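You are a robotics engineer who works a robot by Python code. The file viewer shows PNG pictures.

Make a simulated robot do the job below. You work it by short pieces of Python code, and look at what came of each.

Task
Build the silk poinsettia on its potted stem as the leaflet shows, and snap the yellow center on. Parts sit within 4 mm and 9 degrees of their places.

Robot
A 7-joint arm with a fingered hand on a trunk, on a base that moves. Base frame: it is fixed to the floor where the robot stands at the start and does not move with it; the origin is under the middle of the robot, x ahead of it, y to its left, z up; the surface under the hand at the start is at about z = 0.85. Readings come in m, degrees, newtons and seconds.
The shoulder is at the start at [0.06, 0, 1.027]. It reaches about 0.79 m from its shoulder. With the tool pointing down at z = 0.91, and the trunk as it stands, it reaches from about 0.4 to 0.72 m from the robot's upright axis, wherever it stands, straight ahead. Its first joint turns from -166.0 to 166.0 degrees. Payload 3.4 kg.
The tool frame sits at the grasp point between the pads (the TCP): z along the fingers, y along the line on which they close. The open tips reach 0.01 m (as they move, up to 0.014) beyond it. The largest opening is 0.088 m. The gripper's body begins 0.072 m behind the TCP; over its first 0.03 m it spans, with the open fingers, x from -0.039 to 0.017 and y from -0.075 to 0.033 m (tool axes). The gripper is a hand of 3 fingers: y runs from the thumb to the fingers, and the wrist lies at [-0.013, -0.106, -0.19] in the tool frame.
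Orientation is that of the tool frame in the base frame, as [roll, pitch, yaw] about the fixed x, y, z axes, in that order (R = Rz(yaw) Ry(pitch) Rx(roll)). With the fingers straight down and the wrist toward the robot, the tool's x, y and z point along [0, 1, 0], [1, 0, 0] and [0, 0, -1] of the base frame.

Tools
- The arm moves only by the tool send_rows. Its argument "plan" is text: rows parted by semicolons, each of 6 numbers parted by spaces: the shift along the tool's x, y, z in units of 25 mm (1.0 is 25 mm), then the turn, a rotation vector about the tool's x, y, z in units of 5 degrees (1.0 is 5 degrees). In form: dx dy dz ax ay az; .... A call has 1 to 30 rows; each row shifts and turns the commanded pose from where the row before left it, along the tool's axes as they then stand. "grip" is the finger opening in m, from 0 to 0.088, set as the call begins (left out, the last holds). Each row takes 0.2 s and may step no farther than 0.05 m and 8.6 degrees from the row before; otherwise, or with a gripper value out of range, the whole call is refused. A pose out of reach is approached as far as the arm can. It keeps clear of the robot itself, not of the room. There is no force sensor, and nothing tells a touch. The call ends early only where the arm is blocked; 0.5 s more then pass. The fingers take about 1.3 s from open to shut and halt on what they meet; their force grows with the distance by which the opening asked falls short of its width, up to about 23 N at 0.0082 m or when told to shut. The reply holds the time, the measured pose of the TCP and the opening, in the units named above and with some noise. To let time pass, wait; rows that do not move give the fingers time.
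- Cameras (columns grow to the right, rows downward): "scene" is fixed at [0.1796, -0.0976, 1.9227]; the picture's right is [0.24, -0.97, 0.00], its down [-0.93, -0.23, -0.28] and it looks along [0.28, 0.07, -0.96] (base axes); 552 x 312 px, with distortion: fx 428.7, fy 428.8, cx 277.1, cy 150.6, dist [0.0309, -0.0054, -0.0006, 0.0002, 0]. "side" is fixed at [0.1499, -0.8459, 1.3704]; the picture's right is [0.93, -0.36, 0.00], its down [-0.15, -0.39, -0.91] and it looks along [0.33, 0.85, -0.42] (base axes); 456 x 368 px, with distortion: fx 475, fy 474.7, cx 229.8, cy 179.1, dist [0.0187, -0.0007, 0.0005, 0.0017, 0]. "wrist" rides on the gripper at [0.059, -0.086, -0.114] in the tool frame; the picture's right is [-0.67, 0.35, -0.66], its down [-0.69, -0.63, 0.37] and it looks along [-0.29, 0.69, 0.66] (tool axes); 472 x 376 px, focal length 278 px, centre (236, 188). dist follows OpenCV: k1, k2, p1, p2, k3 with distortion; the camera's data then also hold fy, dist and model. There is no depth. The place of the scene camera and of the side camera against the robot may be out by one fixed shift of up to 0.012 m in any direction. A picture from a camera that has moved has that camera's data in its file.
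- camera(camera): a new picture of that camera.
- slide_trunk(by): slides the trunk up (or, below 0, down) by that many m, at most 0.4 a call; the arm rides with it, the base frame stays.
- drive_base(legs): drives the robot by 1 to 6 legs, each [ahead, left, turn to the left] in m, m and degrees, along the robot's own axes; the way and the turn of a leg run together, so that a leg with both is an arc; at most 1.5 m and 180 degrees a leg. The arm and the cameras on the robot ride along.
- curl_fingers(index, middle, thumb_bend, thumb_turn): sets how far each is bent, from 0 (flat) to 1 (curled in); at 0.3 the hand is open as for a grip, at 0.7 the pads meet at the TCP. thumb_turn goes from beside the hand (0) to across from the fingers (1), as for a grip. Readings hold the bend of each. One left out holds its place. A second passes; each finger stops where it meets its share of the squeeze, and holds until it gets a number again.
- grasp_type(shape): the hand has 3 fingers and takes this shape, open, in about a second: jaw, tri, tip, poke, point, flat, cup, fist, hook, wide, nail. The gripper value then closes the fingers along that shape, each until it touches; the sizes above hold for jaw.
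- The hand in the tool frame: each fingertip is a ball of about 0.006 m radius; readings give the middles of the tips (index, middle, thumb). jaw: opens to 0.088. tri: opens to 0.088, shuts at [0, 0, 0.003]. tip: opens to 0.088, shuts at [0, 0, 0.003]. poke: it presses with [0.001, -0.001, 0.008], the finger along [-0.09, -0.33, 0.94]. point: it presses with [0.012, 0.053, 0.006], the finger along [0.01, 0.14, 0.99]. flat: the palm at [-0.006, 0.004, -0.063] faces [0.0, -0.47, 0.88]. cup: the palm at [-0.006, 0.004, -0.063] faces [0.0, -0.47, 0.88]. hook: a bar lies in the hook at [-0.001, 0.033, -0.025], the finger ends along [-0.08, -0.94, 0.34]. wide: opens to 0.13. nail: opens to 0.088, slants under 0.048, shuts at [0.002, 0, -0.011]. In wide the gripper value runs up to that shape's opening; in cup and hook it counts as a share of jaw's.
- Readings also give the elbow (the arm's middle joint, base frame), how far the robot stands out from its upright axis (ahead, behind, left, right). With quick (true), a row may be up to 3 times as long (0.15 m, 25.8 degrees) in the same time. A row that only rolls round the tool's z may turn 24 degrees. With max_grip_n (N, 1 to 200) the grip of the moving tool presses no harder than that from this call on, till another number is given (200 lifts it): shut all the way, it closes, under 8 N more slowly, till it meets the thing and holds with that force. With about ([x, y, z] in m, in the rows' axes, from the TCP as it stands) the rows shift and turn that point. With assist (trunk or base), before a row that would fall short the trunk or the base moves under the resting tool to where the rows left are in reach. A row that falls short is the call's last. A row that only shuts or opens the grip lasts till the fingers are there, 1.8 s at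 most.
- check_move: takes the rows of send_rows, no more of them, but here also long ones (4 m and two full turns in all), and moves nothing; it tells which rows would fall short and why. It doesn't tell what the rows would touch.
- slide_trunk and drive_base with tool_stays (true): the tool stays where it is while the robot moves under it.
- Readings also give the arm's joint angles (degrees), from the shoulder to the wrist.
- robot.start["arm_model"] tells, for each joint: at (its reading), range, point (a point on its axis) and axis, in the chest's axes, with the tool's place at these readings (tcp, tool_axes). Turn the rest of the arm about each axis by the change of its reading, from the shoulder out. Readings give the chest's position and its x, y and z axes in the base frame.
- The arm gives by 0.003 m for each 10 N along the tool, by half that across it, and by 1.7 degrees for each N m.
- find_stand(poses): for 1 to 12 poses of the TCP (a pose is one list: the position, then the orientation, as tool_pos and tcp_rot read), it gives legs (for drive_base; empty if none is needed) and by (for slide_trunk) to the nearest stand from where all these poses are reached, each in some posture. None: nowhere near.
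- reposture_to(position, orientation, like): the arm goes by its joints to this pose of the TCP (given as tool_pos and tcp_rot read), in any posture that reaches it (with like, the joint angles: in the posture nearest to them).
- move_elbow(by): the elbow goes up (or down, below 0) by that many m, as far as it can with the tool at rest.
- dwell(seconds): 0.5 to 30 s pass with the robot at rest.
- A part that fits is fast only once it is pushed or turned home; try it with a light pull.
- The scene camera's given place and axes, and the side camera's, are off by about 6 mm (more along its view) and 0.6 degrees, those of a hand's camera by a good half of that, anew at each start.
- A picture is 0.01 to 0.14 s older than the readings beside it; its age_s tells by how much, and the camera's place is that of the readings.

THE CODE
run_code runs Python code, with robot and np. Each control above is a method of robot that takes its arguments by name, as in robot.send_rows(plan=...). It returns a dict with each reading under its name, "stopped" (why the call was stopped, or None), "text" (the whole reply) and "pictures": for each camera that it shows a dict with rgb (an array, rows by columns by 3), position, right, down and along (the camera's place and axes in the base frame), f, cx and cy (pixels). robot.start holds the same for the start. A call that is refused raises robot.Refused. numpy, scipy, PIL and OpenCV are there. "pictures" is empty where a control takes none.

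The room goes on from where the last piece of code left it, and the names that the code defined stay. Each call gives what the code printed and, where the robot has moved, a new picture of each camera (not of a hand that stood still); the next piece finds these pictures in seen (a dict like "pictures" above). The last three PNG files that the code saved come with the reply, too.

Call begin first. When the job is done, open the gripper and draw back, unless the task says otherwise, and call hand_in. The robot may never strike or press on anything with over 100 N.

Request:
begin()

```text
The code runs in /workdir/runs/start0.
time_s: 0.0
tool_pos: [0.319, -0.2089, 1.2049]
tcp_rot: [-180.0, 0.0, 90.0]
grip_width: 0.0874
shape: jaw
bend: [0.3, 0.3, 0.3, 0.97]
fingertips: [[0.0045, 0.0487, 0.0017], [-0.0087, 0.05, 0.0028], [-0.0001, -0.0488, 0.0013]]
joint angles: [47.5, -12.7, -6.0, 89.1, 28.1, 80.8, -52.5]
elbow: [0.0404, 0.0149, 1.2885]
trunk travel left (down, up): [-0.5, 0.09]
robot x, y, heading: [0.0012, 0.0049, 0.1]
stands out: [0.383, 0.245, 0.239, 0.271]
chest position: [-0.0002, -0.0001, 1.0256]
chest axes: [[1.0, 0.0, 0.0007], [0.0, 1.0, -0.0003], [-0.0007, 0.0003, 1.0]]
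at 0 s; pictures: scene, wrist, side
```

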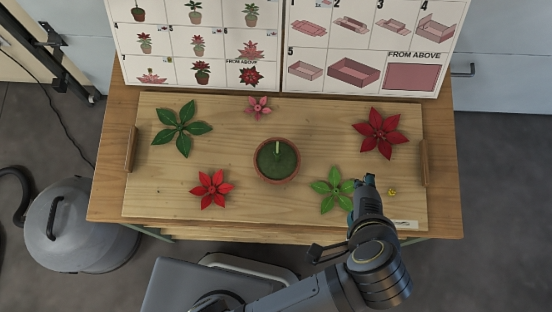

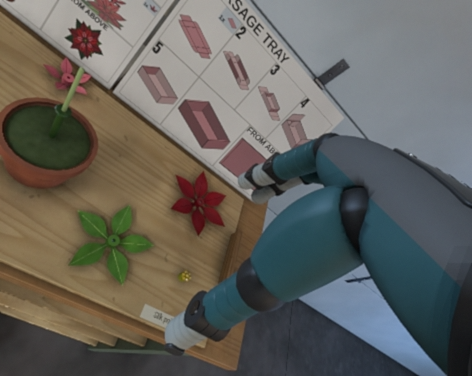

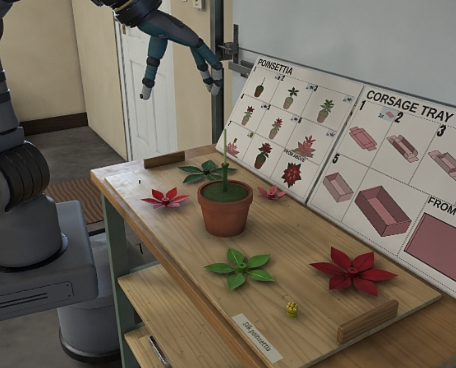

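```python
import numpy as np, cv2
from PIL import Image
print(robot.start.keys())
for k,v in robot.start['pictures'].items():
    print(k,{a:(b if a!='rgb' else b.shape) for a,b in v.items()})
print(robot.start['arm_model'])
def up(img,box,s,name):
    x0,y0,x1,y1=box
    im=Image.fromarray(img[y0:y1,x0:x1]).resize(((x1-x0)*s,(y1-y0)*s),Image.LANCZOS); im.save(name)
P=robot.start['pictures']
up(P['scene']['rgb'],(90,0,470,240),3,'a.png')
up(P['side']['rgb'],(200,50,370,210),6,'b.png')
up(P['side']['rgb'],(120,110,430,368),4,'c.png')
```

```text
dict_keys(['stopped', 'text', 'time_s', 'tool_pos', 'tcp_rot', 'grip_width', 'shape', 'bend', 'fingertips', 'joint angles', 'elbow', 'trunk travel left (down, up)', 'robot x, y, heading', 'stands out', 'chest position', 'chest axes', 'pictures', 'arm_model'])
scene {'position': array([ 0.1796, -0.0976,  1.9227]), 'right': array([ 0.236 , -0.9717,  0.    ]), 'down': array([-0.932 , -0.2264, -0.2832]), 'along': array([ 0.2752,  0.0669, -0.9591]), 'f': 428.7, 'cx': 277.1, 'cy': 150.6, 'fy': 428.8, 'dist': array([ 0.0309, -0.0054, -0.0006,  0.0002,  0.    ]), 'model': 'radial', 'age_s': 0.042, 'rgb': (312, 552, 3)}
wrist {'position': array([ 0.2343, -0.1504,  1.3186]), 'right': array([ 0.3482, -0.6692,  0.6564]), 'down': array([-0.6294, -0.6858, -0.3653]), 'along': array([ 0.6946, -0.2859, -0.66  ]), 'f': 278.1, 'cx': 236.0, 'cy': 188.0, 'age_s': 0.043, 'rgb': (376, 472, 3)}
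side {'position': array([ 0.1499, -0.8459,  1.3704]), 'right': array([ 0.9326, -0.3609,  0.    ]), 'down': array([-0.1519, -0.3926, -0.9071]), 'along': array([ 0.3273,  0.846 , -0.4209]), 'f': 475.0, 'cx': 229.8, 'cy': 179.1, 'fy': 474.7, 'dist': array([ 0.0187, -0.0007,  0.0005,  0.0017,  0.    ]), 'model': 'radial', 'age_s': 0.087, 'rgb': (368, 456, 3)}
{'at': [47.51, -12.73, -6.02, 89.13, 28.07, 80.82, -52.54], 'range': [[-164.0, 164.0], [-84.0, 118.0], [-147.0, 147.0], [2.0, 147.0], [-164.0, 164.0], [-115.0, 115.0], [-172.0, 172.0]], 'point': [[0.0606, -0.0003, -0.1532], [0.0607, -0.0003, 0.0003], [0.0492, 0.0124, 0.0765], [0.042, 0.015, 0.2618], [0.0938, -0.0569, 0.3183], [0.2154, -0.2225, 0.3676], [0.2575, -0.2224, 0.3117]], 'axis': [[-0.0007, 0.0003, -1.0], [0.7374, 0.6755, -0.0003], [-0.1481, 0.1622, 0.9756], [0.8024, 0.5963, 0.0227], [0.5757, -0.7836, 0.2333], [0.6342, 0.6081, 0.4774], [0.6013, 0.0003, -0.7991]], 'slides': [False, False, False, False, False, False, False], 'tcp': [0.3212, -0.2097, 0.1777], 'tool_axes': [[0.0, 1.0, 0.0003], [1.0, 0.0, -0.0007], [-0.0007, 0.0003, -1.0]]}
at 0 s; pictures: a.png, b.png, c.png
```

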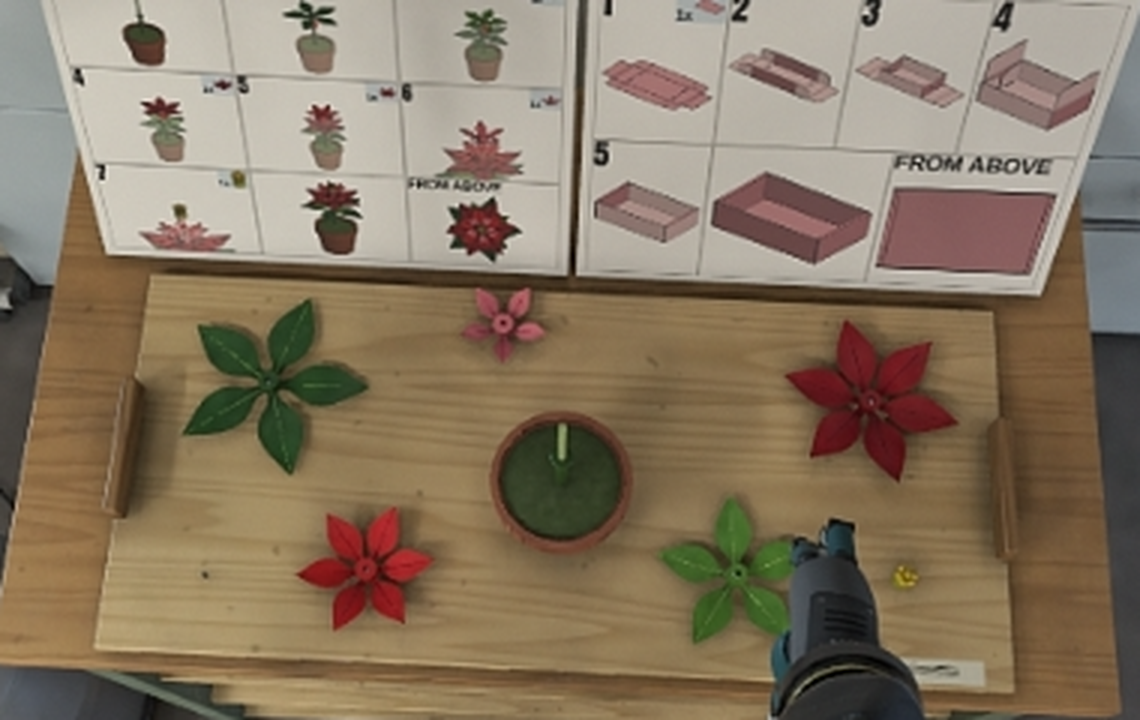

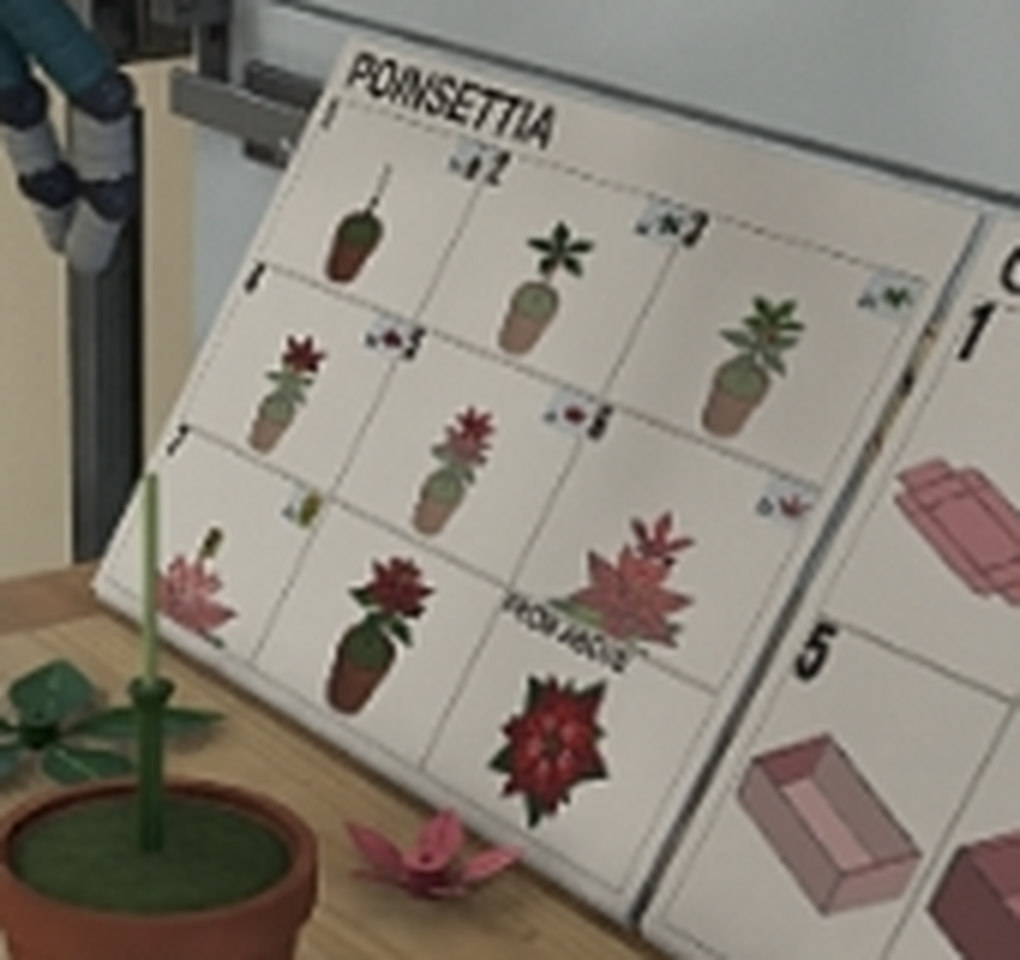

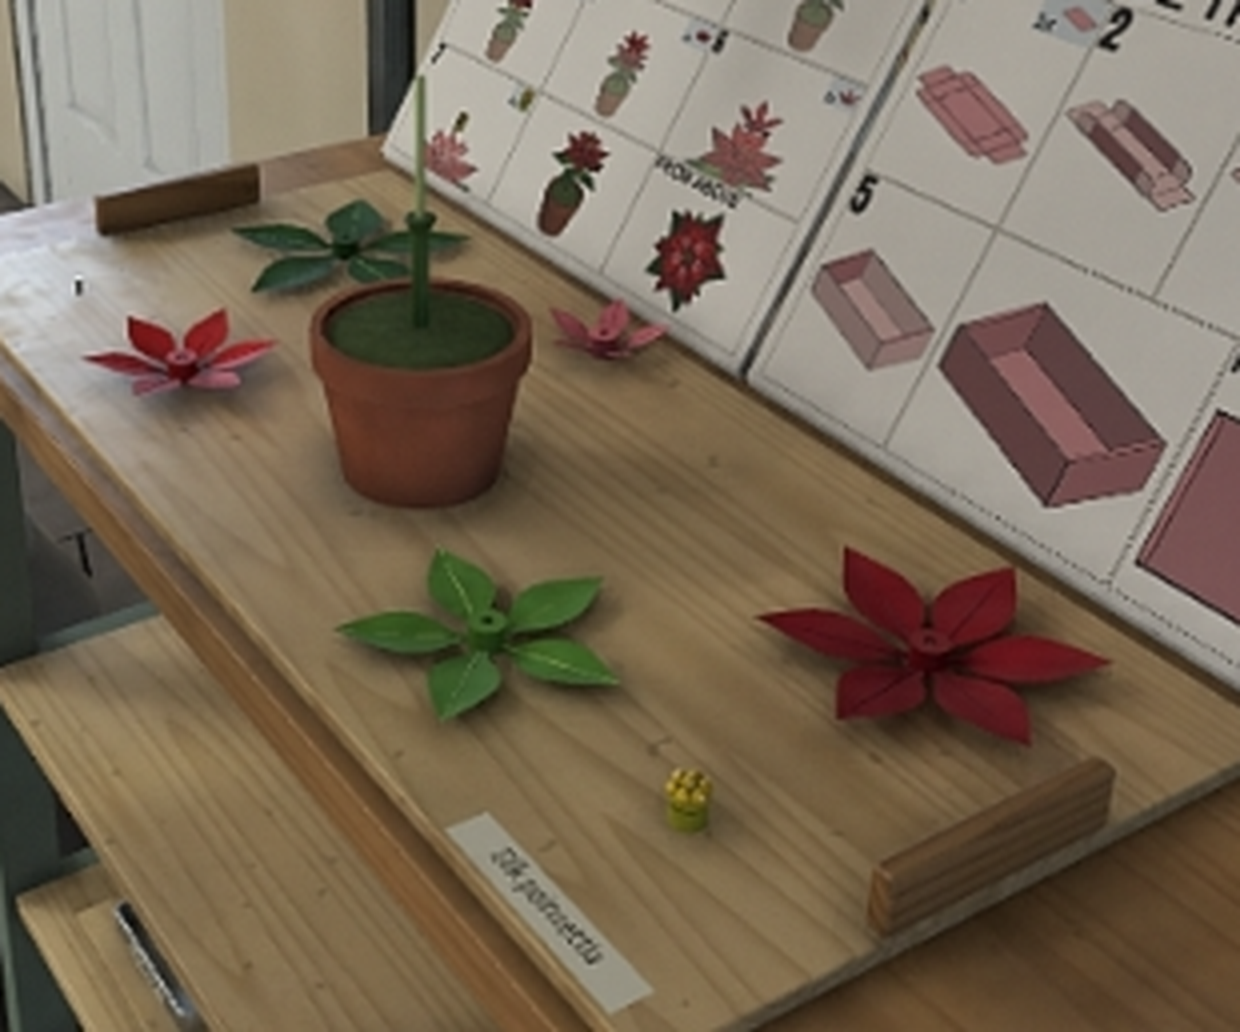

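```python
from scipy.spatial.transform import Rotation as Rot
def camK(c):
    return np.array([[c['f'],0,c['cx']],[0,c.get('fy',c['f']),c['cy']],[0,0,1.]]), np.array(c.get('dist',np.zeros(5)),float)
def camR(c):
    M=np.array([c['right'],c['down'],c['along']],float)
    U,S,Vt=np.linalg.svd(M); return U@Vt
def ray(c,uv):
    K,D=camK(c)
    p=cv2.undistortPoints(np.array([[uv]],float),K,D)[0,0]
    d=camR(c).T@np.array([p[0],p[1],1]); return np.array(c['position'],float),d/np.linalg.norm(d)
def proj(c,X):
    K,D=camK(c); X=np.atleast_2d(np.array(X,float))
    Xc=(X-c['position'])@camR(c).T
    uv,_=cv2.projectPoints(Xc,np.zeros(3),np.zeros(3),K,D); uv=uv[:,0]
    return uv[0] if len(uv)==1 else uv
def onz(c,uv,z):
    o,d=ray(c,uv); return o+d*(z-o[2])/d[2]
def tri(obs):
    A=np.zeros((3,3));b=np.zeros(3);rs=[]
    for c,uv in obs:
        o,d=ray(c,uv); M=np.eye(3)-np.outer(d,d); A+=M;b+=M@o; rs.append((o,M))
    X=np.linalg.solve(A,b)
    return X,[round(float(np.linalg.norm(M@(X-o)))*1000,1) for o,M in rs]
np.set_printoptions(precision=4,suppress=True,linewidth=150)
sc=P['scene'];sd=P['side'];wr=P['wrist']
def S(u,v): return (90+(u+.5)/3-.5,(v+.5)/3-.5)
def C(u,v): return (120+(u+.5)/4-.5,110+(v+.5)/4-.5)
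pts={'stemtip':(S(563,425),C(421,77)),'stembase':(S(561,480),C(421,325)),'collar':(S(561,462),C(421,218)),'dg':(S(268,383),C(346,243)),'lg':(S(737,572),C(487,620)),'dr':(S(870,401),C(929,640)),'r':(S(365,568),C(181,356)),'pk':(S(503,323),C(604,330)),'y':(S(905,576),C(689,782)),
'leafBL':(S(107,254),C(383,157)),'leafBR':(S(572,275),C(744,377))}
for k,(a,b) in pts.items(): print(k,*tri([(sc,a),(sd,b)]))
for k,uv in {'stemtip':(84,62),'lg':(114,240),'dr':(197,203),'y':(186,275)}.items():
    print(k,*tri([(sc,pts[k][0]),(sd,pts[k][1]),(wr,uv)]))
```

```text
stemtip [ 0.448  -0.0354  1.0739] [5.2, 5.2]
stembase [ 0.446  -0.0349  0.9415] [6.8, 6.8]
collar [ 0.4449 -0.0358  1.0007] [7.8, 7.8]
dg [0.4932 0.238  0.8664] [9.4, 9.4]
lg [ 0.4205 -0.1906  0.8707] [5.0, 5.0]
dr [ 0.5959 -0.2735  0.8696] [6.2, 6.2]
r [0.353  0.1103 0.8717] [7.3, 7.3]
pk [0.5924 0.0525 0.8712] [7.7, 7.7]
y [ 0.4495 -0.3258  0.8754] [5.7, 5.7]
leafBL [0.584  0.4234 0.8464] [9.9, 9.9]
leafBR [0.6608 0.0061 0.8497] [7.8, 7.8]
stemtip [ 0.4494 -0.0386  1.0778] [8.6, 2.9, 6.5]
lg [ 0.4188 -0.1965  0.8756] [8.6, 4.2, 6.4]
dr [ 0.592  -0.2779  0.8725] [7.8, 6.9, 6.2]
y [ 0.447  -0.3305  0.8815] [8.8, 5.1, 5.7]
at 0 s; pictures: none, as the robot has not moved
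```

```python
def B(u,v): return (200+(u+.5)/6-.5,50+(v+.5)/6-.5)
L=[]
for a,b in [(S(397,82),B(603,400)),(S(405,177),B(510,588)),(S(70,66),B(258,264)),(S(107,254),C(383,157)),(S(572,275),C(744,377))]:
    X,e=tri([(sc,a),(sd,b)]);print(X,e);L.append(X)
L=np.array(L);Lc=L.mean(0);Ln=np.linalg.svd(L-Lc)[2][2]; Ln*=-np.sign(Ln[0]);print(Lc,Ln)
for b in [B(350,33),B(982,210),B(560,735),B(360,660)]:
    o,d=ray(sd,b);print(o+d*((Lc-o)@Ln)/(d@Ln))

def RofE(e): return Rot.from_euler('xyz',e,degrees=True).as_matrix()
def EofR(R): return Rot.from_matrix(R).as_euler('xyz',degrees=True)
class St: pass
st=St(); st.last=robot.start; st.p=np.array(robot.start['tool_pos']); st.R=RofE(robot.start['tcp_rot'])
def meas(r=None):
    r=r or st.last
    return np.array(r['tool_pos']),RofE(r['tcp_rot'])
def sync():
    st.p,st.R=meas()
def rows_to(p0,R0,p1,R1,step=0.03,astep=6.):
    rv=Rot.from_matrix(R0.T@R1).as_rotvec()
    n=int(max(1,np.ceil(np.linalg.norm(p1-p0)/step-1e-9),np.ceil(np.degrees(np.linalg.norm(rv))/astep-1e-9)))
    rows=[];R=R0.copy();dR=Rot.from_rotvec(rv/n).as_matrix()
    for i in range(n):
        rows.append(np.r_[R.T@((p1-p0)/n)/0.025,np.degrees(rv/n)/5]);R=R@dR
    return rows
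def fmt(rows): return '; '.join(' '.join('%.5f'%x for x in r) for r in rows)
def show(r=None):
    r=r or st.last
    print('pos',r['tool_pos'],'rot',r['tcp_rot'],'grip',r['grip_width'],'stopped',r['stopped'],'q',r['joint angles'])
def move(p=None,R=None,step=0.03,astep=6.,quiet=False,**kw):
    p=st.p.copy() if p is None else np.array(p,float); R=st.R.copy() if R is None else R
    rows=rows_to(st.p,st.R,p,R,step,astep)
    for i in range(0,len(rows),30):
        r=robot.send_rows(plan=fmt(rows[i:i+30]),**kw); st.last=r
        if r['stopped']:
            print('STOPPED',r['text']); sync(); return r
    st.p=p;st.R=R
    if not quiet:
        pm,Rm=meas(); print('err mm',np.round((pm-p)*1000,1),'deg',np.round(np.degrees(Rot.from_matrix(Rm@R.T).as_rotvec()),2),end=' ');show()
    return r
def check(p,R=None):
    R=st.R if R is None else R
    rows=rows_to(st.p,st.R,np.array(p,float),R,0.05,8)
    if len(rows)>30: rows=rows_to(st.p,st.R,np.array(p,float),R,0.1,16)
    print(robot.check_move(plan=fmt(rows))['text'])
R0=RofE([180,0,90])
def Rz(a): return Rot.from_euler('z',a,degrees=True).as_matrix()
def Ry(a): return Rot.from_euler('y',a,degrees=True).as_matrix()
def Rx(a): return Rot.from_euler('x',a,degrees=True).as_matrix()
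pt,Rt=meas(robot.start)
camp=Rt.T@(wr['position']-pt); camRt=camR(wr)@Rt
print(camp,camRt)
check([0.45,0.2,1.2],Rz(25)@R0)
```

```text
[0.7236 0.168  1.0069] [8.4, 8.4]
[0.6794 0.1584 0.9324] [8.1, 8.1]
[0.6748 0.4294 1.0062] [8.8, 8.8]
[0.584  0.4234 0.8464] [9.9, 9.9]
[0.6608 0.0061 0.8497] [7.8, 7.8]
[0.6645 0.2371 0.9283] [-0.8549 -0.1537  0.4955]
[0.7358 0.4413 1.1146]
[0.8091 0.031  1.1138]
[0.6747 0.0847 0.8987]
[0.6445 0.2132 0.8864]
[ 0.0585 -0.0847 -0.1137] [[-0.6692  0.3482 -0.6564]
 [-0.6858 -0.6294  0.3653]
 [-0.2859  0.6947  0.6601]]
every row is in reach
fingertips at the last pose, as now bent (base frame): [[0.493, 0.225, 1.198], [0.5, 0.213, 1.197], [0.406, 0.178, 1.199]]
at 0 s; pictures: scene, wrist, side
```

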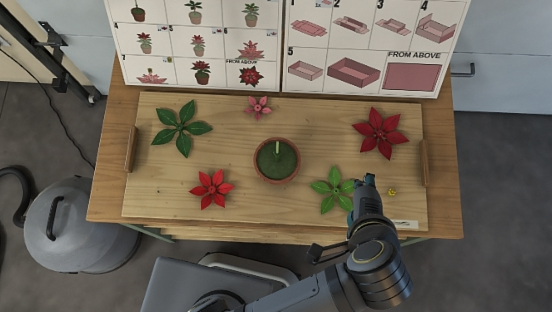

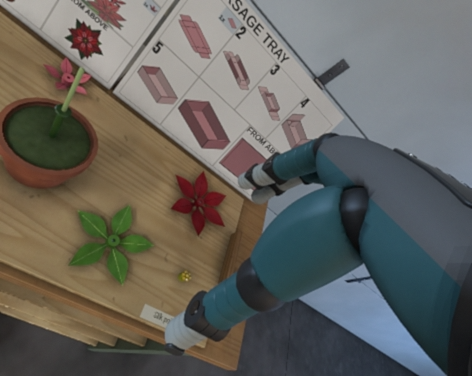

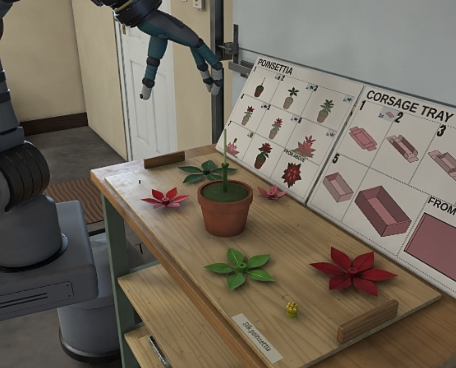

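```python
shots=[]
def snap(cam='wrist',tag=''):
    r=robot.camera(camera=cam); st.last=r
    c=r['pictures'][cam]; c['tp']=np.array(r['tool_pos']); c['tR']=RofE(r['tcp_rot']); c['tag']=tag; c['cam']=cam; c['cp']=st.p.copy(); c['cR']=st.R.copy(); c['tips']=np.array(r['fingertips'])
    shots.append(c); return c
move([0.45,0.1,1.2]); move([0.53,0.17,1.13])
c=snap(tag='leaf1'); up(c['rgb'],(0,0,472,376),3,'a.png')
print(robot.camera(camera='wrist')['text'])
```

```text
err mm [-0.7 -1.4 -2.9] deg [-0.  -0.1  0. ] pos [0.4493, 0.0986, 1.1971] rot [179.9, 0.0, 90.0] grip 0.0875 stopped None q [43.5, -12.7, 49.1, 85.3, 5.1, 66.2, 7.6]
err mm [ 1.1  1.3 -0.3] deg [-0.  -0.1  0. ] pos [0.5311, 0.1713, 1.1297] rot [179.9, 0.0, 90.0] grip 0.0875 stopped None q [22.4, 20.3, 60.9, 75.4, -40.6, 64.5, 40.0]
Traceback (most recent call last):
  File "code4", line 8, in <module>
    c=snap(tag='leaf1'); up(c['rgb'],(0,0,472,376),3,'a.png')
  File "code4", line 5, in snap
    c=r['pictures'][cam]; c['tp']=np.array(r['tool_pos']); c['tR']=RofE(r['tcp_rot']); c['tag']=tag; c['cam']=cam; c['cp']=st.p.copy(); c['cR']=st.R.copy(); c['tips']=np.array(r['fingertips'])
                                           ~^^^^^^^^^^^^
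KeyError: 'tool_pos'
at 6 s; pictures: scene, wrist, side
```

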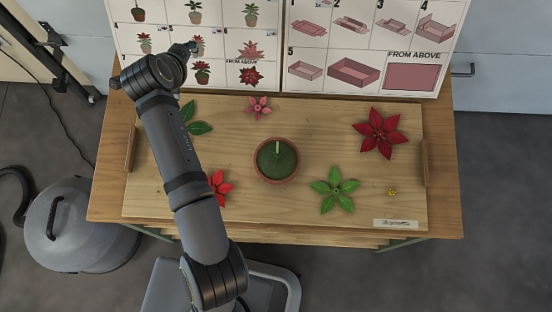

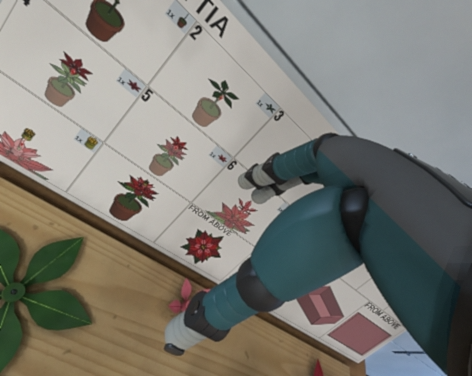

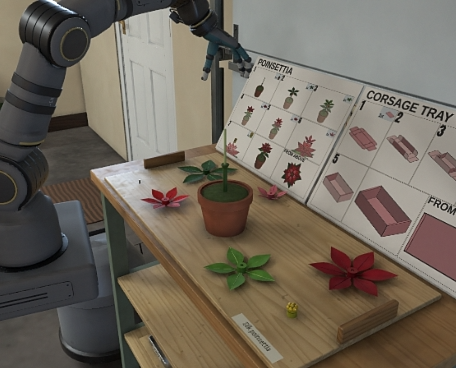

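```python
r=robot.camera(camera='wrist'); print(r.keys()); print(r['text'])
r=robot.dwell(seconds=0.5); print(r['text']); st.last=r
def snap(cam='wrist',tag=''):
    r=robot.camera(camera=cam)
    c=r['pictures'][cam]; c['tp'],c['tR']=meas(); c['tag']=tag; c['cam']=cam; c['cp']=st.p.copy(); c['cR']=st.R.copy(); c['tips']=np.array(st.last['fingertips'])
    shots.append(c); return c
for i in range(4):
    c=snap(tag='leaf1'); print(c['position'],c['along'],c['right'])
for i in range(4):
    r=robot.dwell(seconds=0.5); show(r)
up(c['rgb'],(0,0,472,376),3,'a.png')
```

```text
dict_keys(['stopped', 'text', 'taken', 'pictures'])
taken
time_s: 6.5
tool_pos: [0.531, 0.1712, 1.1293]
tcp_rot: [179.9, 0.0, 90.0]
grip_width: 0.0875
shape: jaw
bend: [0.3, 0.3, 0.3, 0.97]
fingertips: [[0.0045, 0.0487, 0.0017], [-0.0087, 0.05, 0.0028], [-0.0001, -0.0488, 0.0013]]
joint angles: [22.4, 20.3, 60.9, 75.5, -40.5, 64.4, 40.0]
elbow: [0.1685, -0.0123, 1.2655]
trunk travel left (down, up): [-0.5, 0.09]
robot x, y, heading: [0.0012, 0.0049, 0.1]
stands out: [0.595, 0.245, 0.248, 0.237]
chest position: [0.0003, 0.0003, 1.0255]
chest axes: [[1.0, 0.0, 0.0002], [0.0, 1.0, -0.0007], [-0.0002, 0.0007, 1.0]]
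[0.4458 0.23   1.2441] [ 0.6953 -0.2842 -0.6602] [ 0.349  -0.6694  0.6558]
[0.4458 0.23   1.2441] [ 0.6953 -0.2842 -0.6602] [ 0.349  -0.6694  0.6558]
[0.4458 0.23   1.2441] [ 0.6953 -0.2842 -0.6602] [ 0.349  -0.6694  0.6558]
[0.4458 0.23   1.2441] [ 0.6953 -0.2842 -0.6602] [ 0.349  -0.6694  0.6558]
pos [0.531, 0.1712, 1.1293] rot [179.9, 0.1, 90.0] grip 0.0875 stopped None q [22.4, 20.3, 60.9, 75.5, -40.5, 64.4, 40.0]
pos [0.531, 0.1711, 1.1293] rot [179.9, 0.1, 90.0] grip 0.0875 stopped None q [22.4, 20.3, 60.9, 75.5, -40.5, 64.4, 40.0]
pos [0.531, 0.1712, 1.1293] rot [179.9, 0.1, 90.0] grip 0.0875 stopped None q [22.4, 20.3, 60.9, 75.5, -40.5, 64.4, 40.0]
pos [0.531, 0.1712, 1.1293] rot [179.9, 0.1, 90.0] grip 0.0875 stopped None q [22.4, 20.3, 60.9, 75.5, -40.5, 64.4, 40.0]
at 9 s; pictures: scene, wrist, side, a.png
```

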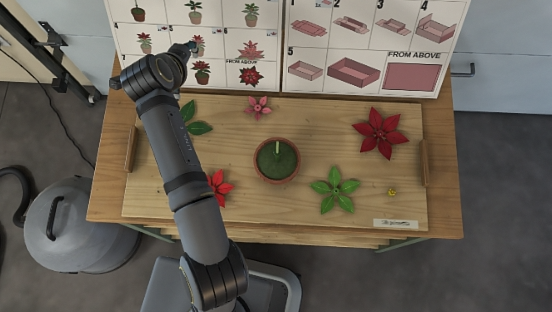

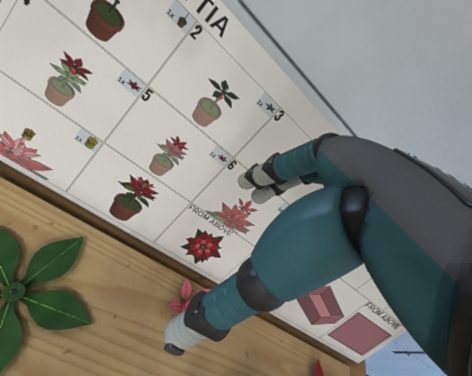

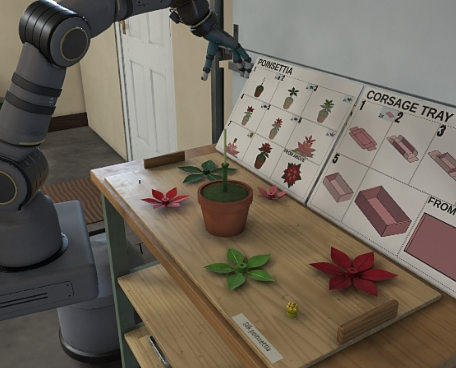

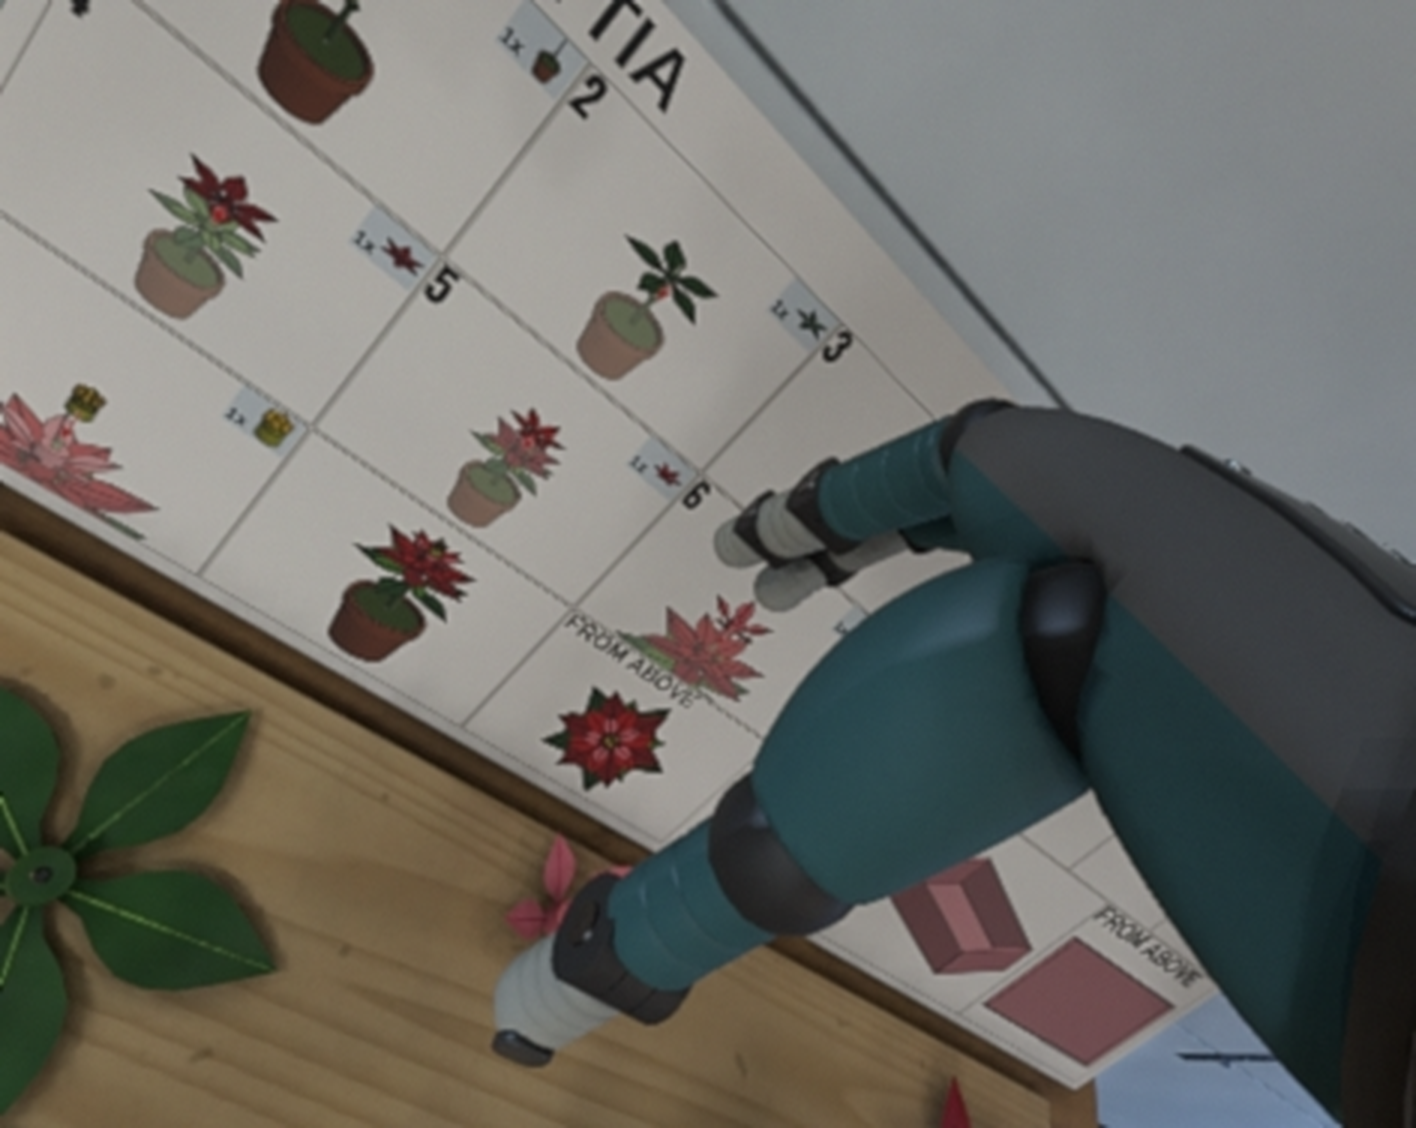

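```python
STEM=np.array([0.448,-0.037,1.078])
def segd(p,a,b):
    t=np.clip((p-a)@(b-a)/((b-a)@(b-a)),0,1); return np.linalg.norm(p-(a+t*(b-a)))
def clear():
    p,R=meas(); w=p+R@np.array([-0.013,-0.106,-0.19]); e=np.array(st.last['elbow'])
    print('wrist',w,'elbow',e,'forearm-stem %.3f'%segd(STEM,w,e),'hand-stem %.3f'%segd(STEM,w,p+R@np.array([0,0,-0.07])))
def lookpose(T,R,uv,dist):
    d=R@camRt.T@np.array([(uv[0]-236)/278.1,(uv[1]-188)/278.1,1]); d/=np.linalg.norm(d)
    return np.array(T)-dist*d-R@camp
Lu=np.cross([0,0,1],Ln);Lu/=np.linalg.norm(Lu); Lv=np.cross(Ln,Lu)
print(Lu,Lv)
def rect(c,center,w,h,ppm,name=None,ax=None):
    u,v=ax if ax is not None else (Lu,Lv)
    W,H=int(w*ppm),int(h*ppm)
    gx,gy=np.meshgrid((np.arange(W)-W/2+.5)/ppm,-(np.arange(H)-H/2+.5)/ppm)
    X=np.array(center)+gx[...,None]*u+gy[...,None]*v
    K,D=camK(c); Xc=(X-c['position'])@camR(c).T
    x=Xc[...,0]/Xc[...,2];y=Xc[...,1]/Xc[...,2];r2=x*x+y*y;k=1+D[0]*r2+D[1]*r2*r2
    xd=x*k+2*D[2]*x*y+D[3]*(r2+2*x*x);yd=y*k+D[2]*(r2+2*y*y)+2*D[3]*x*y
    im=cv2.remap(c['rgb'],(xd*K[0,0]+K[0,2]).astype('f4'),(yd*K[1,1]+K[1,2]).astype('f4'),cv2.INTER_CUBIC)
    if name: Image.fromarray(im).save(name)
    return im
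def avgsnap(n=4,cam='wrist',tag=''):
    cs=[snap(cam,tag) for i in range(n)]
    del shots[-n:]
    c=cs[-1]; c['rgb']=np.clip(np.mean([x['rgb'] for x in cs],0)+.5,0,255).astype('u1'); shots.append(c); return c
R1=Rz(-25)@R0
T=np.array([0.675,0.085,0.9])
p1=lookpose(T,R1,(130,130),0.27);print(p1)
move([0.56,0.12,1.10],R1,grip=0.0);clear()
move(p1,R1);clear()
st.last=robot.dwell(seconds=0.5)
c=avgsnap(tag='leaf2'); rect(c,T+Lv*0.05-Lu*0.06,0.34,0.26,3500,'a.png');
```

```text
[ 0.1769 -0.9842  0.    ] [0.4877 0.0877 0.8686]
[0.5597 0.0436 0.9928]
err mm [ 0.1 -1.2  1.3] deg [ 0.08  0.18 -0.1 ] pos [0.5601, 0.1188, 1.1013] rot [-179.8, 0.0, 64.9] grip 0.0472 stopped None q [14.9, 25.6, 51.3, 72.1, -52.0, 72.6, 63.1]
wrist [0.4592 0.1517 1.2917] elbow [ 0.1955 -0.0044  1.2535] forearm-stem 0.253 hand-stem 0.213
err mm [ 2.3 -1.3 -0.3] deg [0.08 0.18 0.  ] pos [0.562, 0.0423, 0.9925] rot [-179.8, 0.0, 65.0] grip 0.0002 stopped None q [27.0, 22.0, 46.0, 95.4, -52.6, 49.2, 66.9]
wrist [0.461  0.075  1.1829] elbow [ 0.1782 -0.0312  1.2603] forearm-stem 0.152 hand-stem 0.123
at 13 s; pictures: scene, wrist, side, a.png
```

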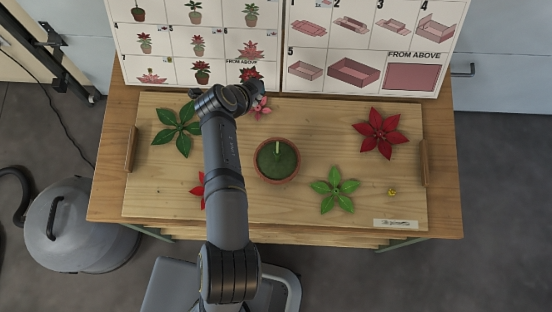

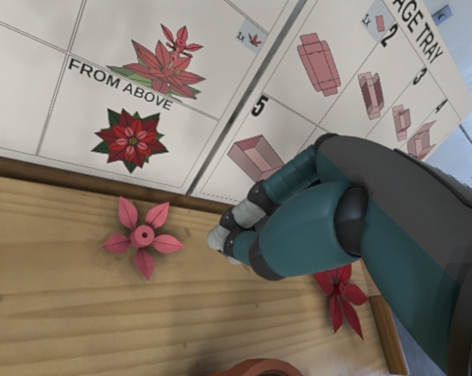

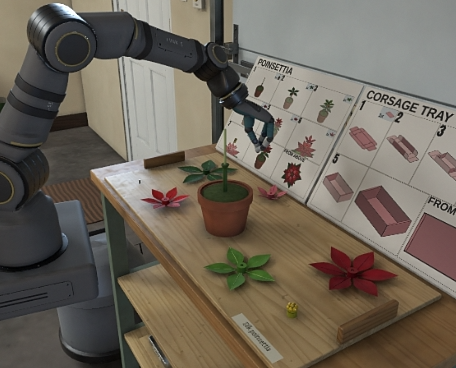

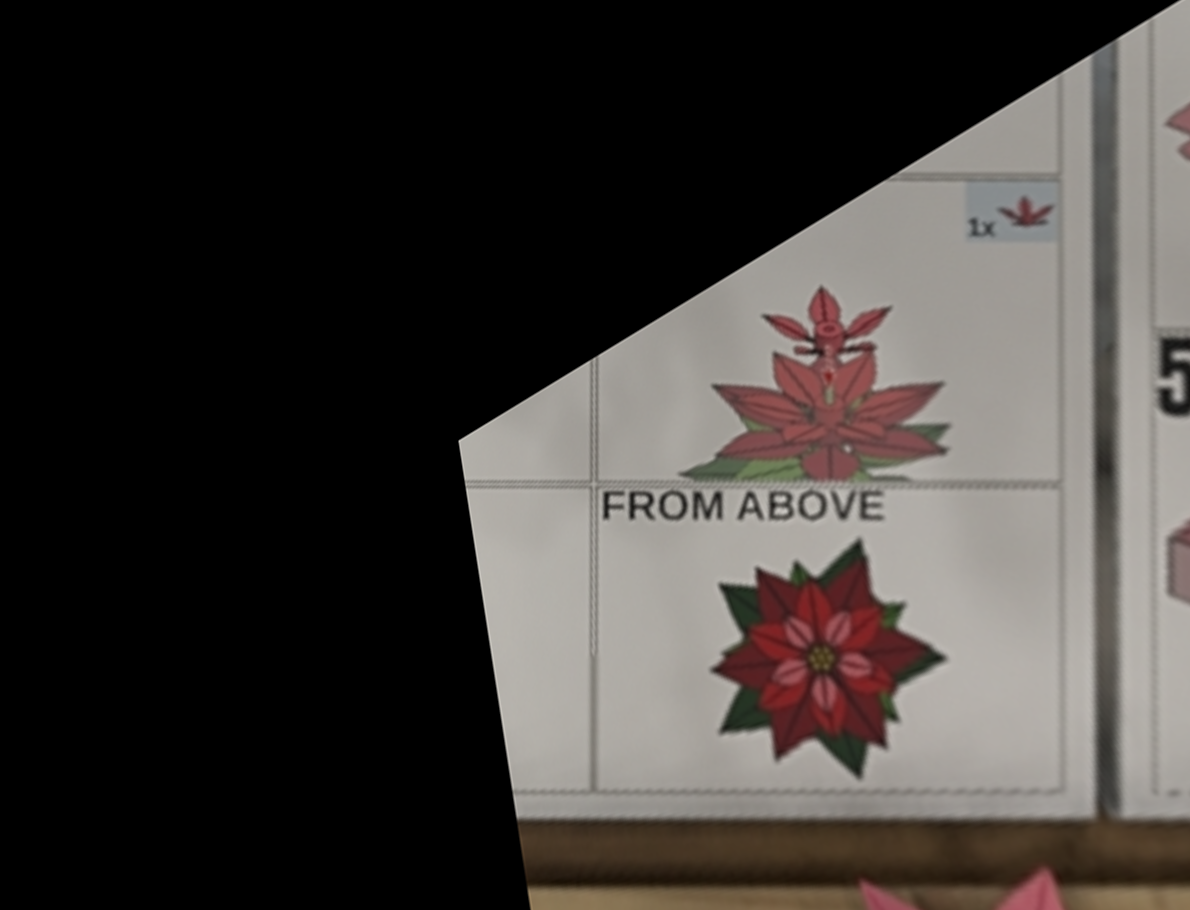

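```python
T2=T+Lv*(0.05-(658-455)/3500)+Lu*(-0.06+(822-595)/3500); print(T2)
R1=Rz(-28)@R0
p1=lookpose(T2,R1,(110,100),0.175);print(p1, (p1-Lc)@Ln)
move(p1+[0,0,0.03],R1);clear()
move(p1,R1);clear()
st.last=robot.dwell(seconds=0.5)
c=avgsnap(8,tag='leaf3'); rect(c,T2,0.1,0.1,10000,'a.png'); rect(c,T2+Lv*0.075,0.13,0.1,8000,'b.png');
```

```text
[0.672  0.0795 0.8931]
[0.6029 0.0093 0.9083] 0.0777647311351259
err mm [ 2.2 -1.3  0.1] deg [0.05 0.09 0.  ] pos [0.6051, 0.008, 0.9384] rot [-179.9, 0.0, 62.0] grip 0.0002 stopped None q [24.1, 34.9, 40.7, 87.9, -62.3, 47.2, 71.2]
wrist [0.5057 0.0461 1.1286] elbow [ 0.2249 -0.0489  1.2274] forearm-stem 0.095 hand-stem 0.111
err mm [ 0.7 -2.5  0.1] deg [ 0.05  0.09 -0.1 ] pos [0.6036, 0.0068, 0.9084] rot [-179.9, 0.0, 61.9] grip 0.0002 stopped None q [22.5, 36.6, 37.7, 90.3, -65.8, 43.7, 75.8]
wrist [0.5043 0.0451 1.0986] elbow [ 0.2339 -0.0458  1.2218] forearm-stem 0.078 hand-stem 0.102
at 16 s; pictures: scene, wrist, side, a.png, b.png
```

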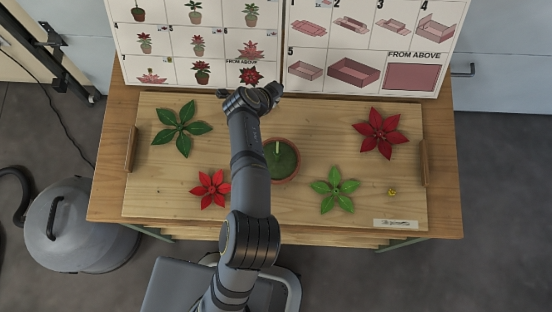

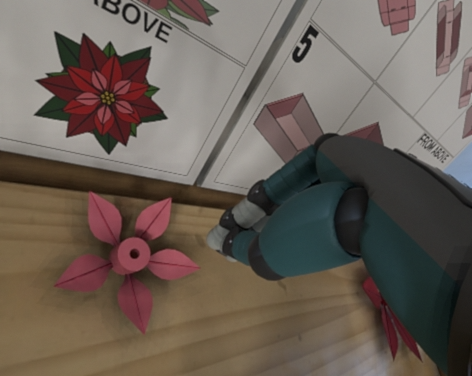

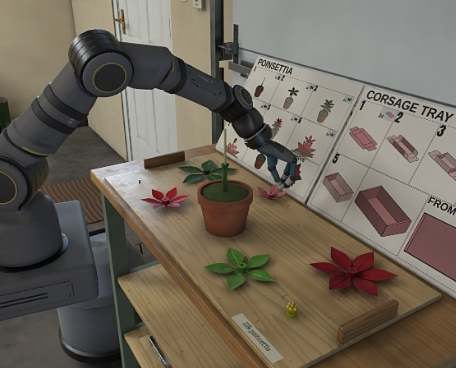

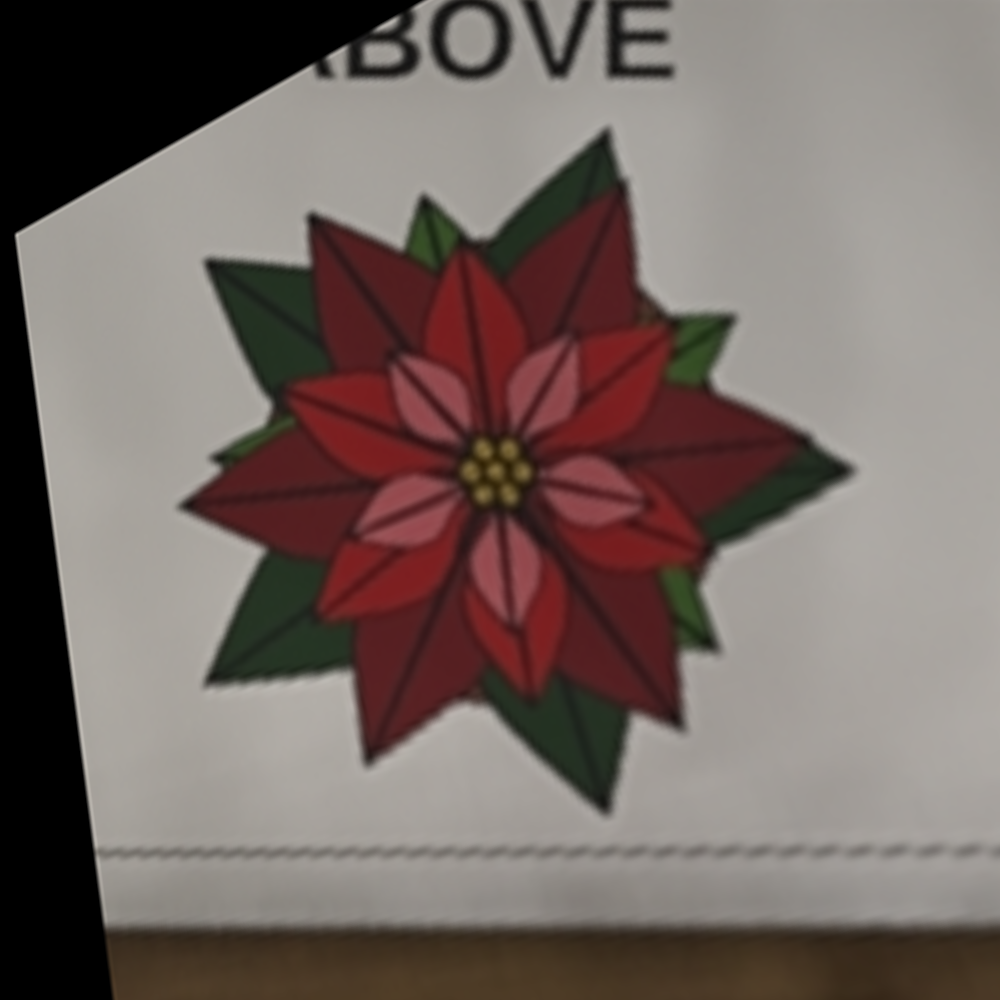

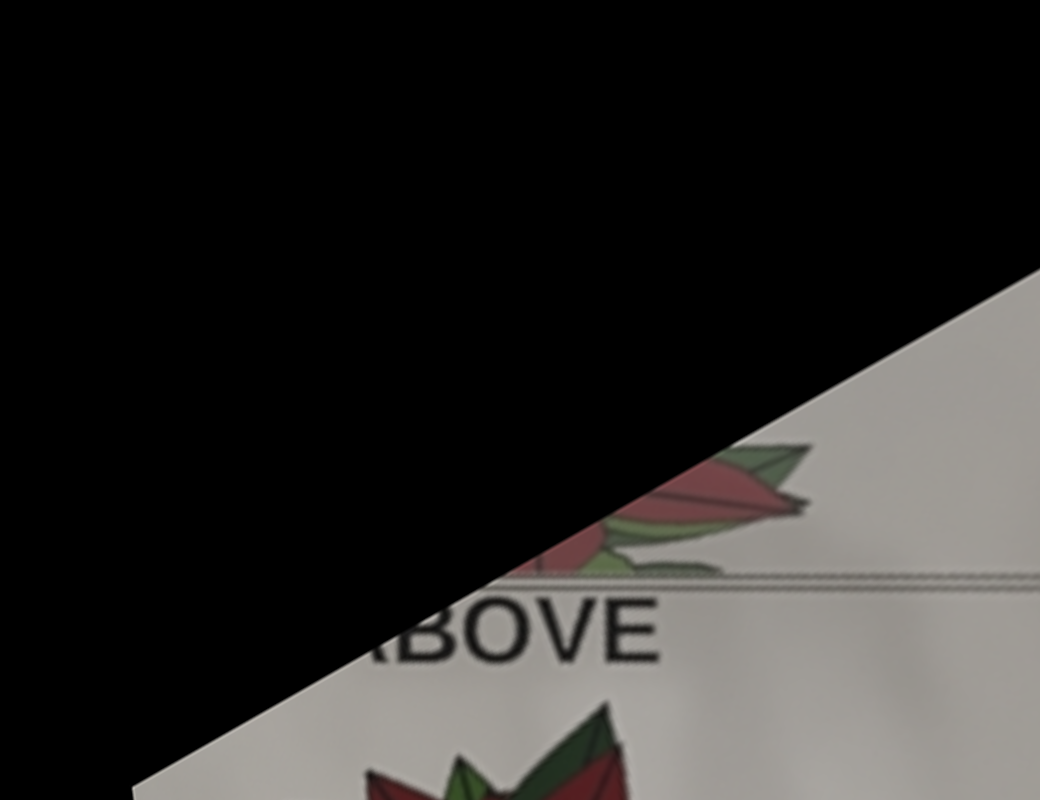

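```python
move([0.60,0.03,1.0]);clear()
move([0.58,0.10,1.08]);clear()
def panel(i,j): return T2-Lu*(2-j)*0.1335+Lv*((2-i)*0.0875+0.005)
ims=[]
for (i,j) in [(0,2),(0,1),(0,0)]:
    Tt=panel(i,j)-Lv*0.02
    p1=lookpose(Tt,R0,(135,125),0.21);print(p1,(p1-Lc)@Ln)
    move(p1,R0);clear()
    st.last=robot.dwell(seconds=0.5)
    c=avgsnap(4,tag='panel%d%d'%(i,j)); rect(c,panel(i,j)-Lv*0.03,0.16,0.19,5000,'%s.png'%'abc'[j])
```

```text
err mm [2.9 0.7 0.2] deg [ 0.05  0.09 -0.1 ] pos [0.6029, 0.0307, 1.0002] rot [-179.9, 0.0, 61.9] grip 0.0002 stopped None q [23.2, 31.5, 44.8, 81.7, -56.5, 55.8, 65.3]
wrist [0.5036 0.069  1.1904] elbow [ 0.2122 -0.0408  1.2355] forearm-stem 0.147 hand-stem 0.146
err mm [ 0.2  0.2 -0.9] deg [-0.04  0.14 -0.1 ] pos [0.5802, 0.1002, 1.0791] rot [-179.9, 0.1, 61.9] grip 0.0002 stopped None q [13.3, 28.5, 46.9, 71.1, -53.2, 70.6, 64.7]
wrist [0.481  0.1388 1.2693] elbow [ 0.206  -0.0092  1.2449] forearm-stem 0.229 hand-stem 0.204
[0.6975 0.0133 1.0758] 0.07929968404427838
err mm [-7.4  6.7 -2.5] deg [ 0.   0.1 -1.7] pos [0.6901, 0.02, 1.0733] rot [-179.9, 0.0, 88.3] grip 0.0002 stopped None q [2.7, 62.9, 50.9, 8.2, -51.8, 75.1, 5.6]
wrist [0.5841 0.0101 1.2635] elbow [0.3045 0.0132 1.1289] forearm-stem 0.119 hand-stem 0.230
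[0.6738 0.1447 1.0758] 0.07929968404427834
err mm [-4.7  6.5 -3. ] deg [-0.1  0.1 -1.8] pos [0.6691, 0.1512, 1.0728] rot [-179.9, 0.1, 88.2] grip 0.0002 stopped None q [-14.4, 64.5, 44.2, 3.1, -54.6, 78.1, 17.4]
wrist [0.5631 0.1419 1.263 ] elbow [0.2929 0.0856 1.1148] forearm-stem 0.178 hand-stem 0.277
[0.6502 0.2761 1.0758] 0.07929968404427841
err mm [  15.2 -109.3   -3.3] deg [-0.1  0.1 -1.7] pos [0.6654, 0.1668, 1.0725] rot [-179.9, 0.1, 88.3] grip 0.0002 stopped None q [-9.3, 59.1, 49.9, 17.9, -59.3, 75.0, 25.0]
wrist [0.5594 0.1573 1.2627] elbow [0.2869 0.0622 1.1402] forearm-stem 0.180 hand-stem 0.285
at 24 s; pictures: scene, wrist, side, c.png, b.png, a.png
```

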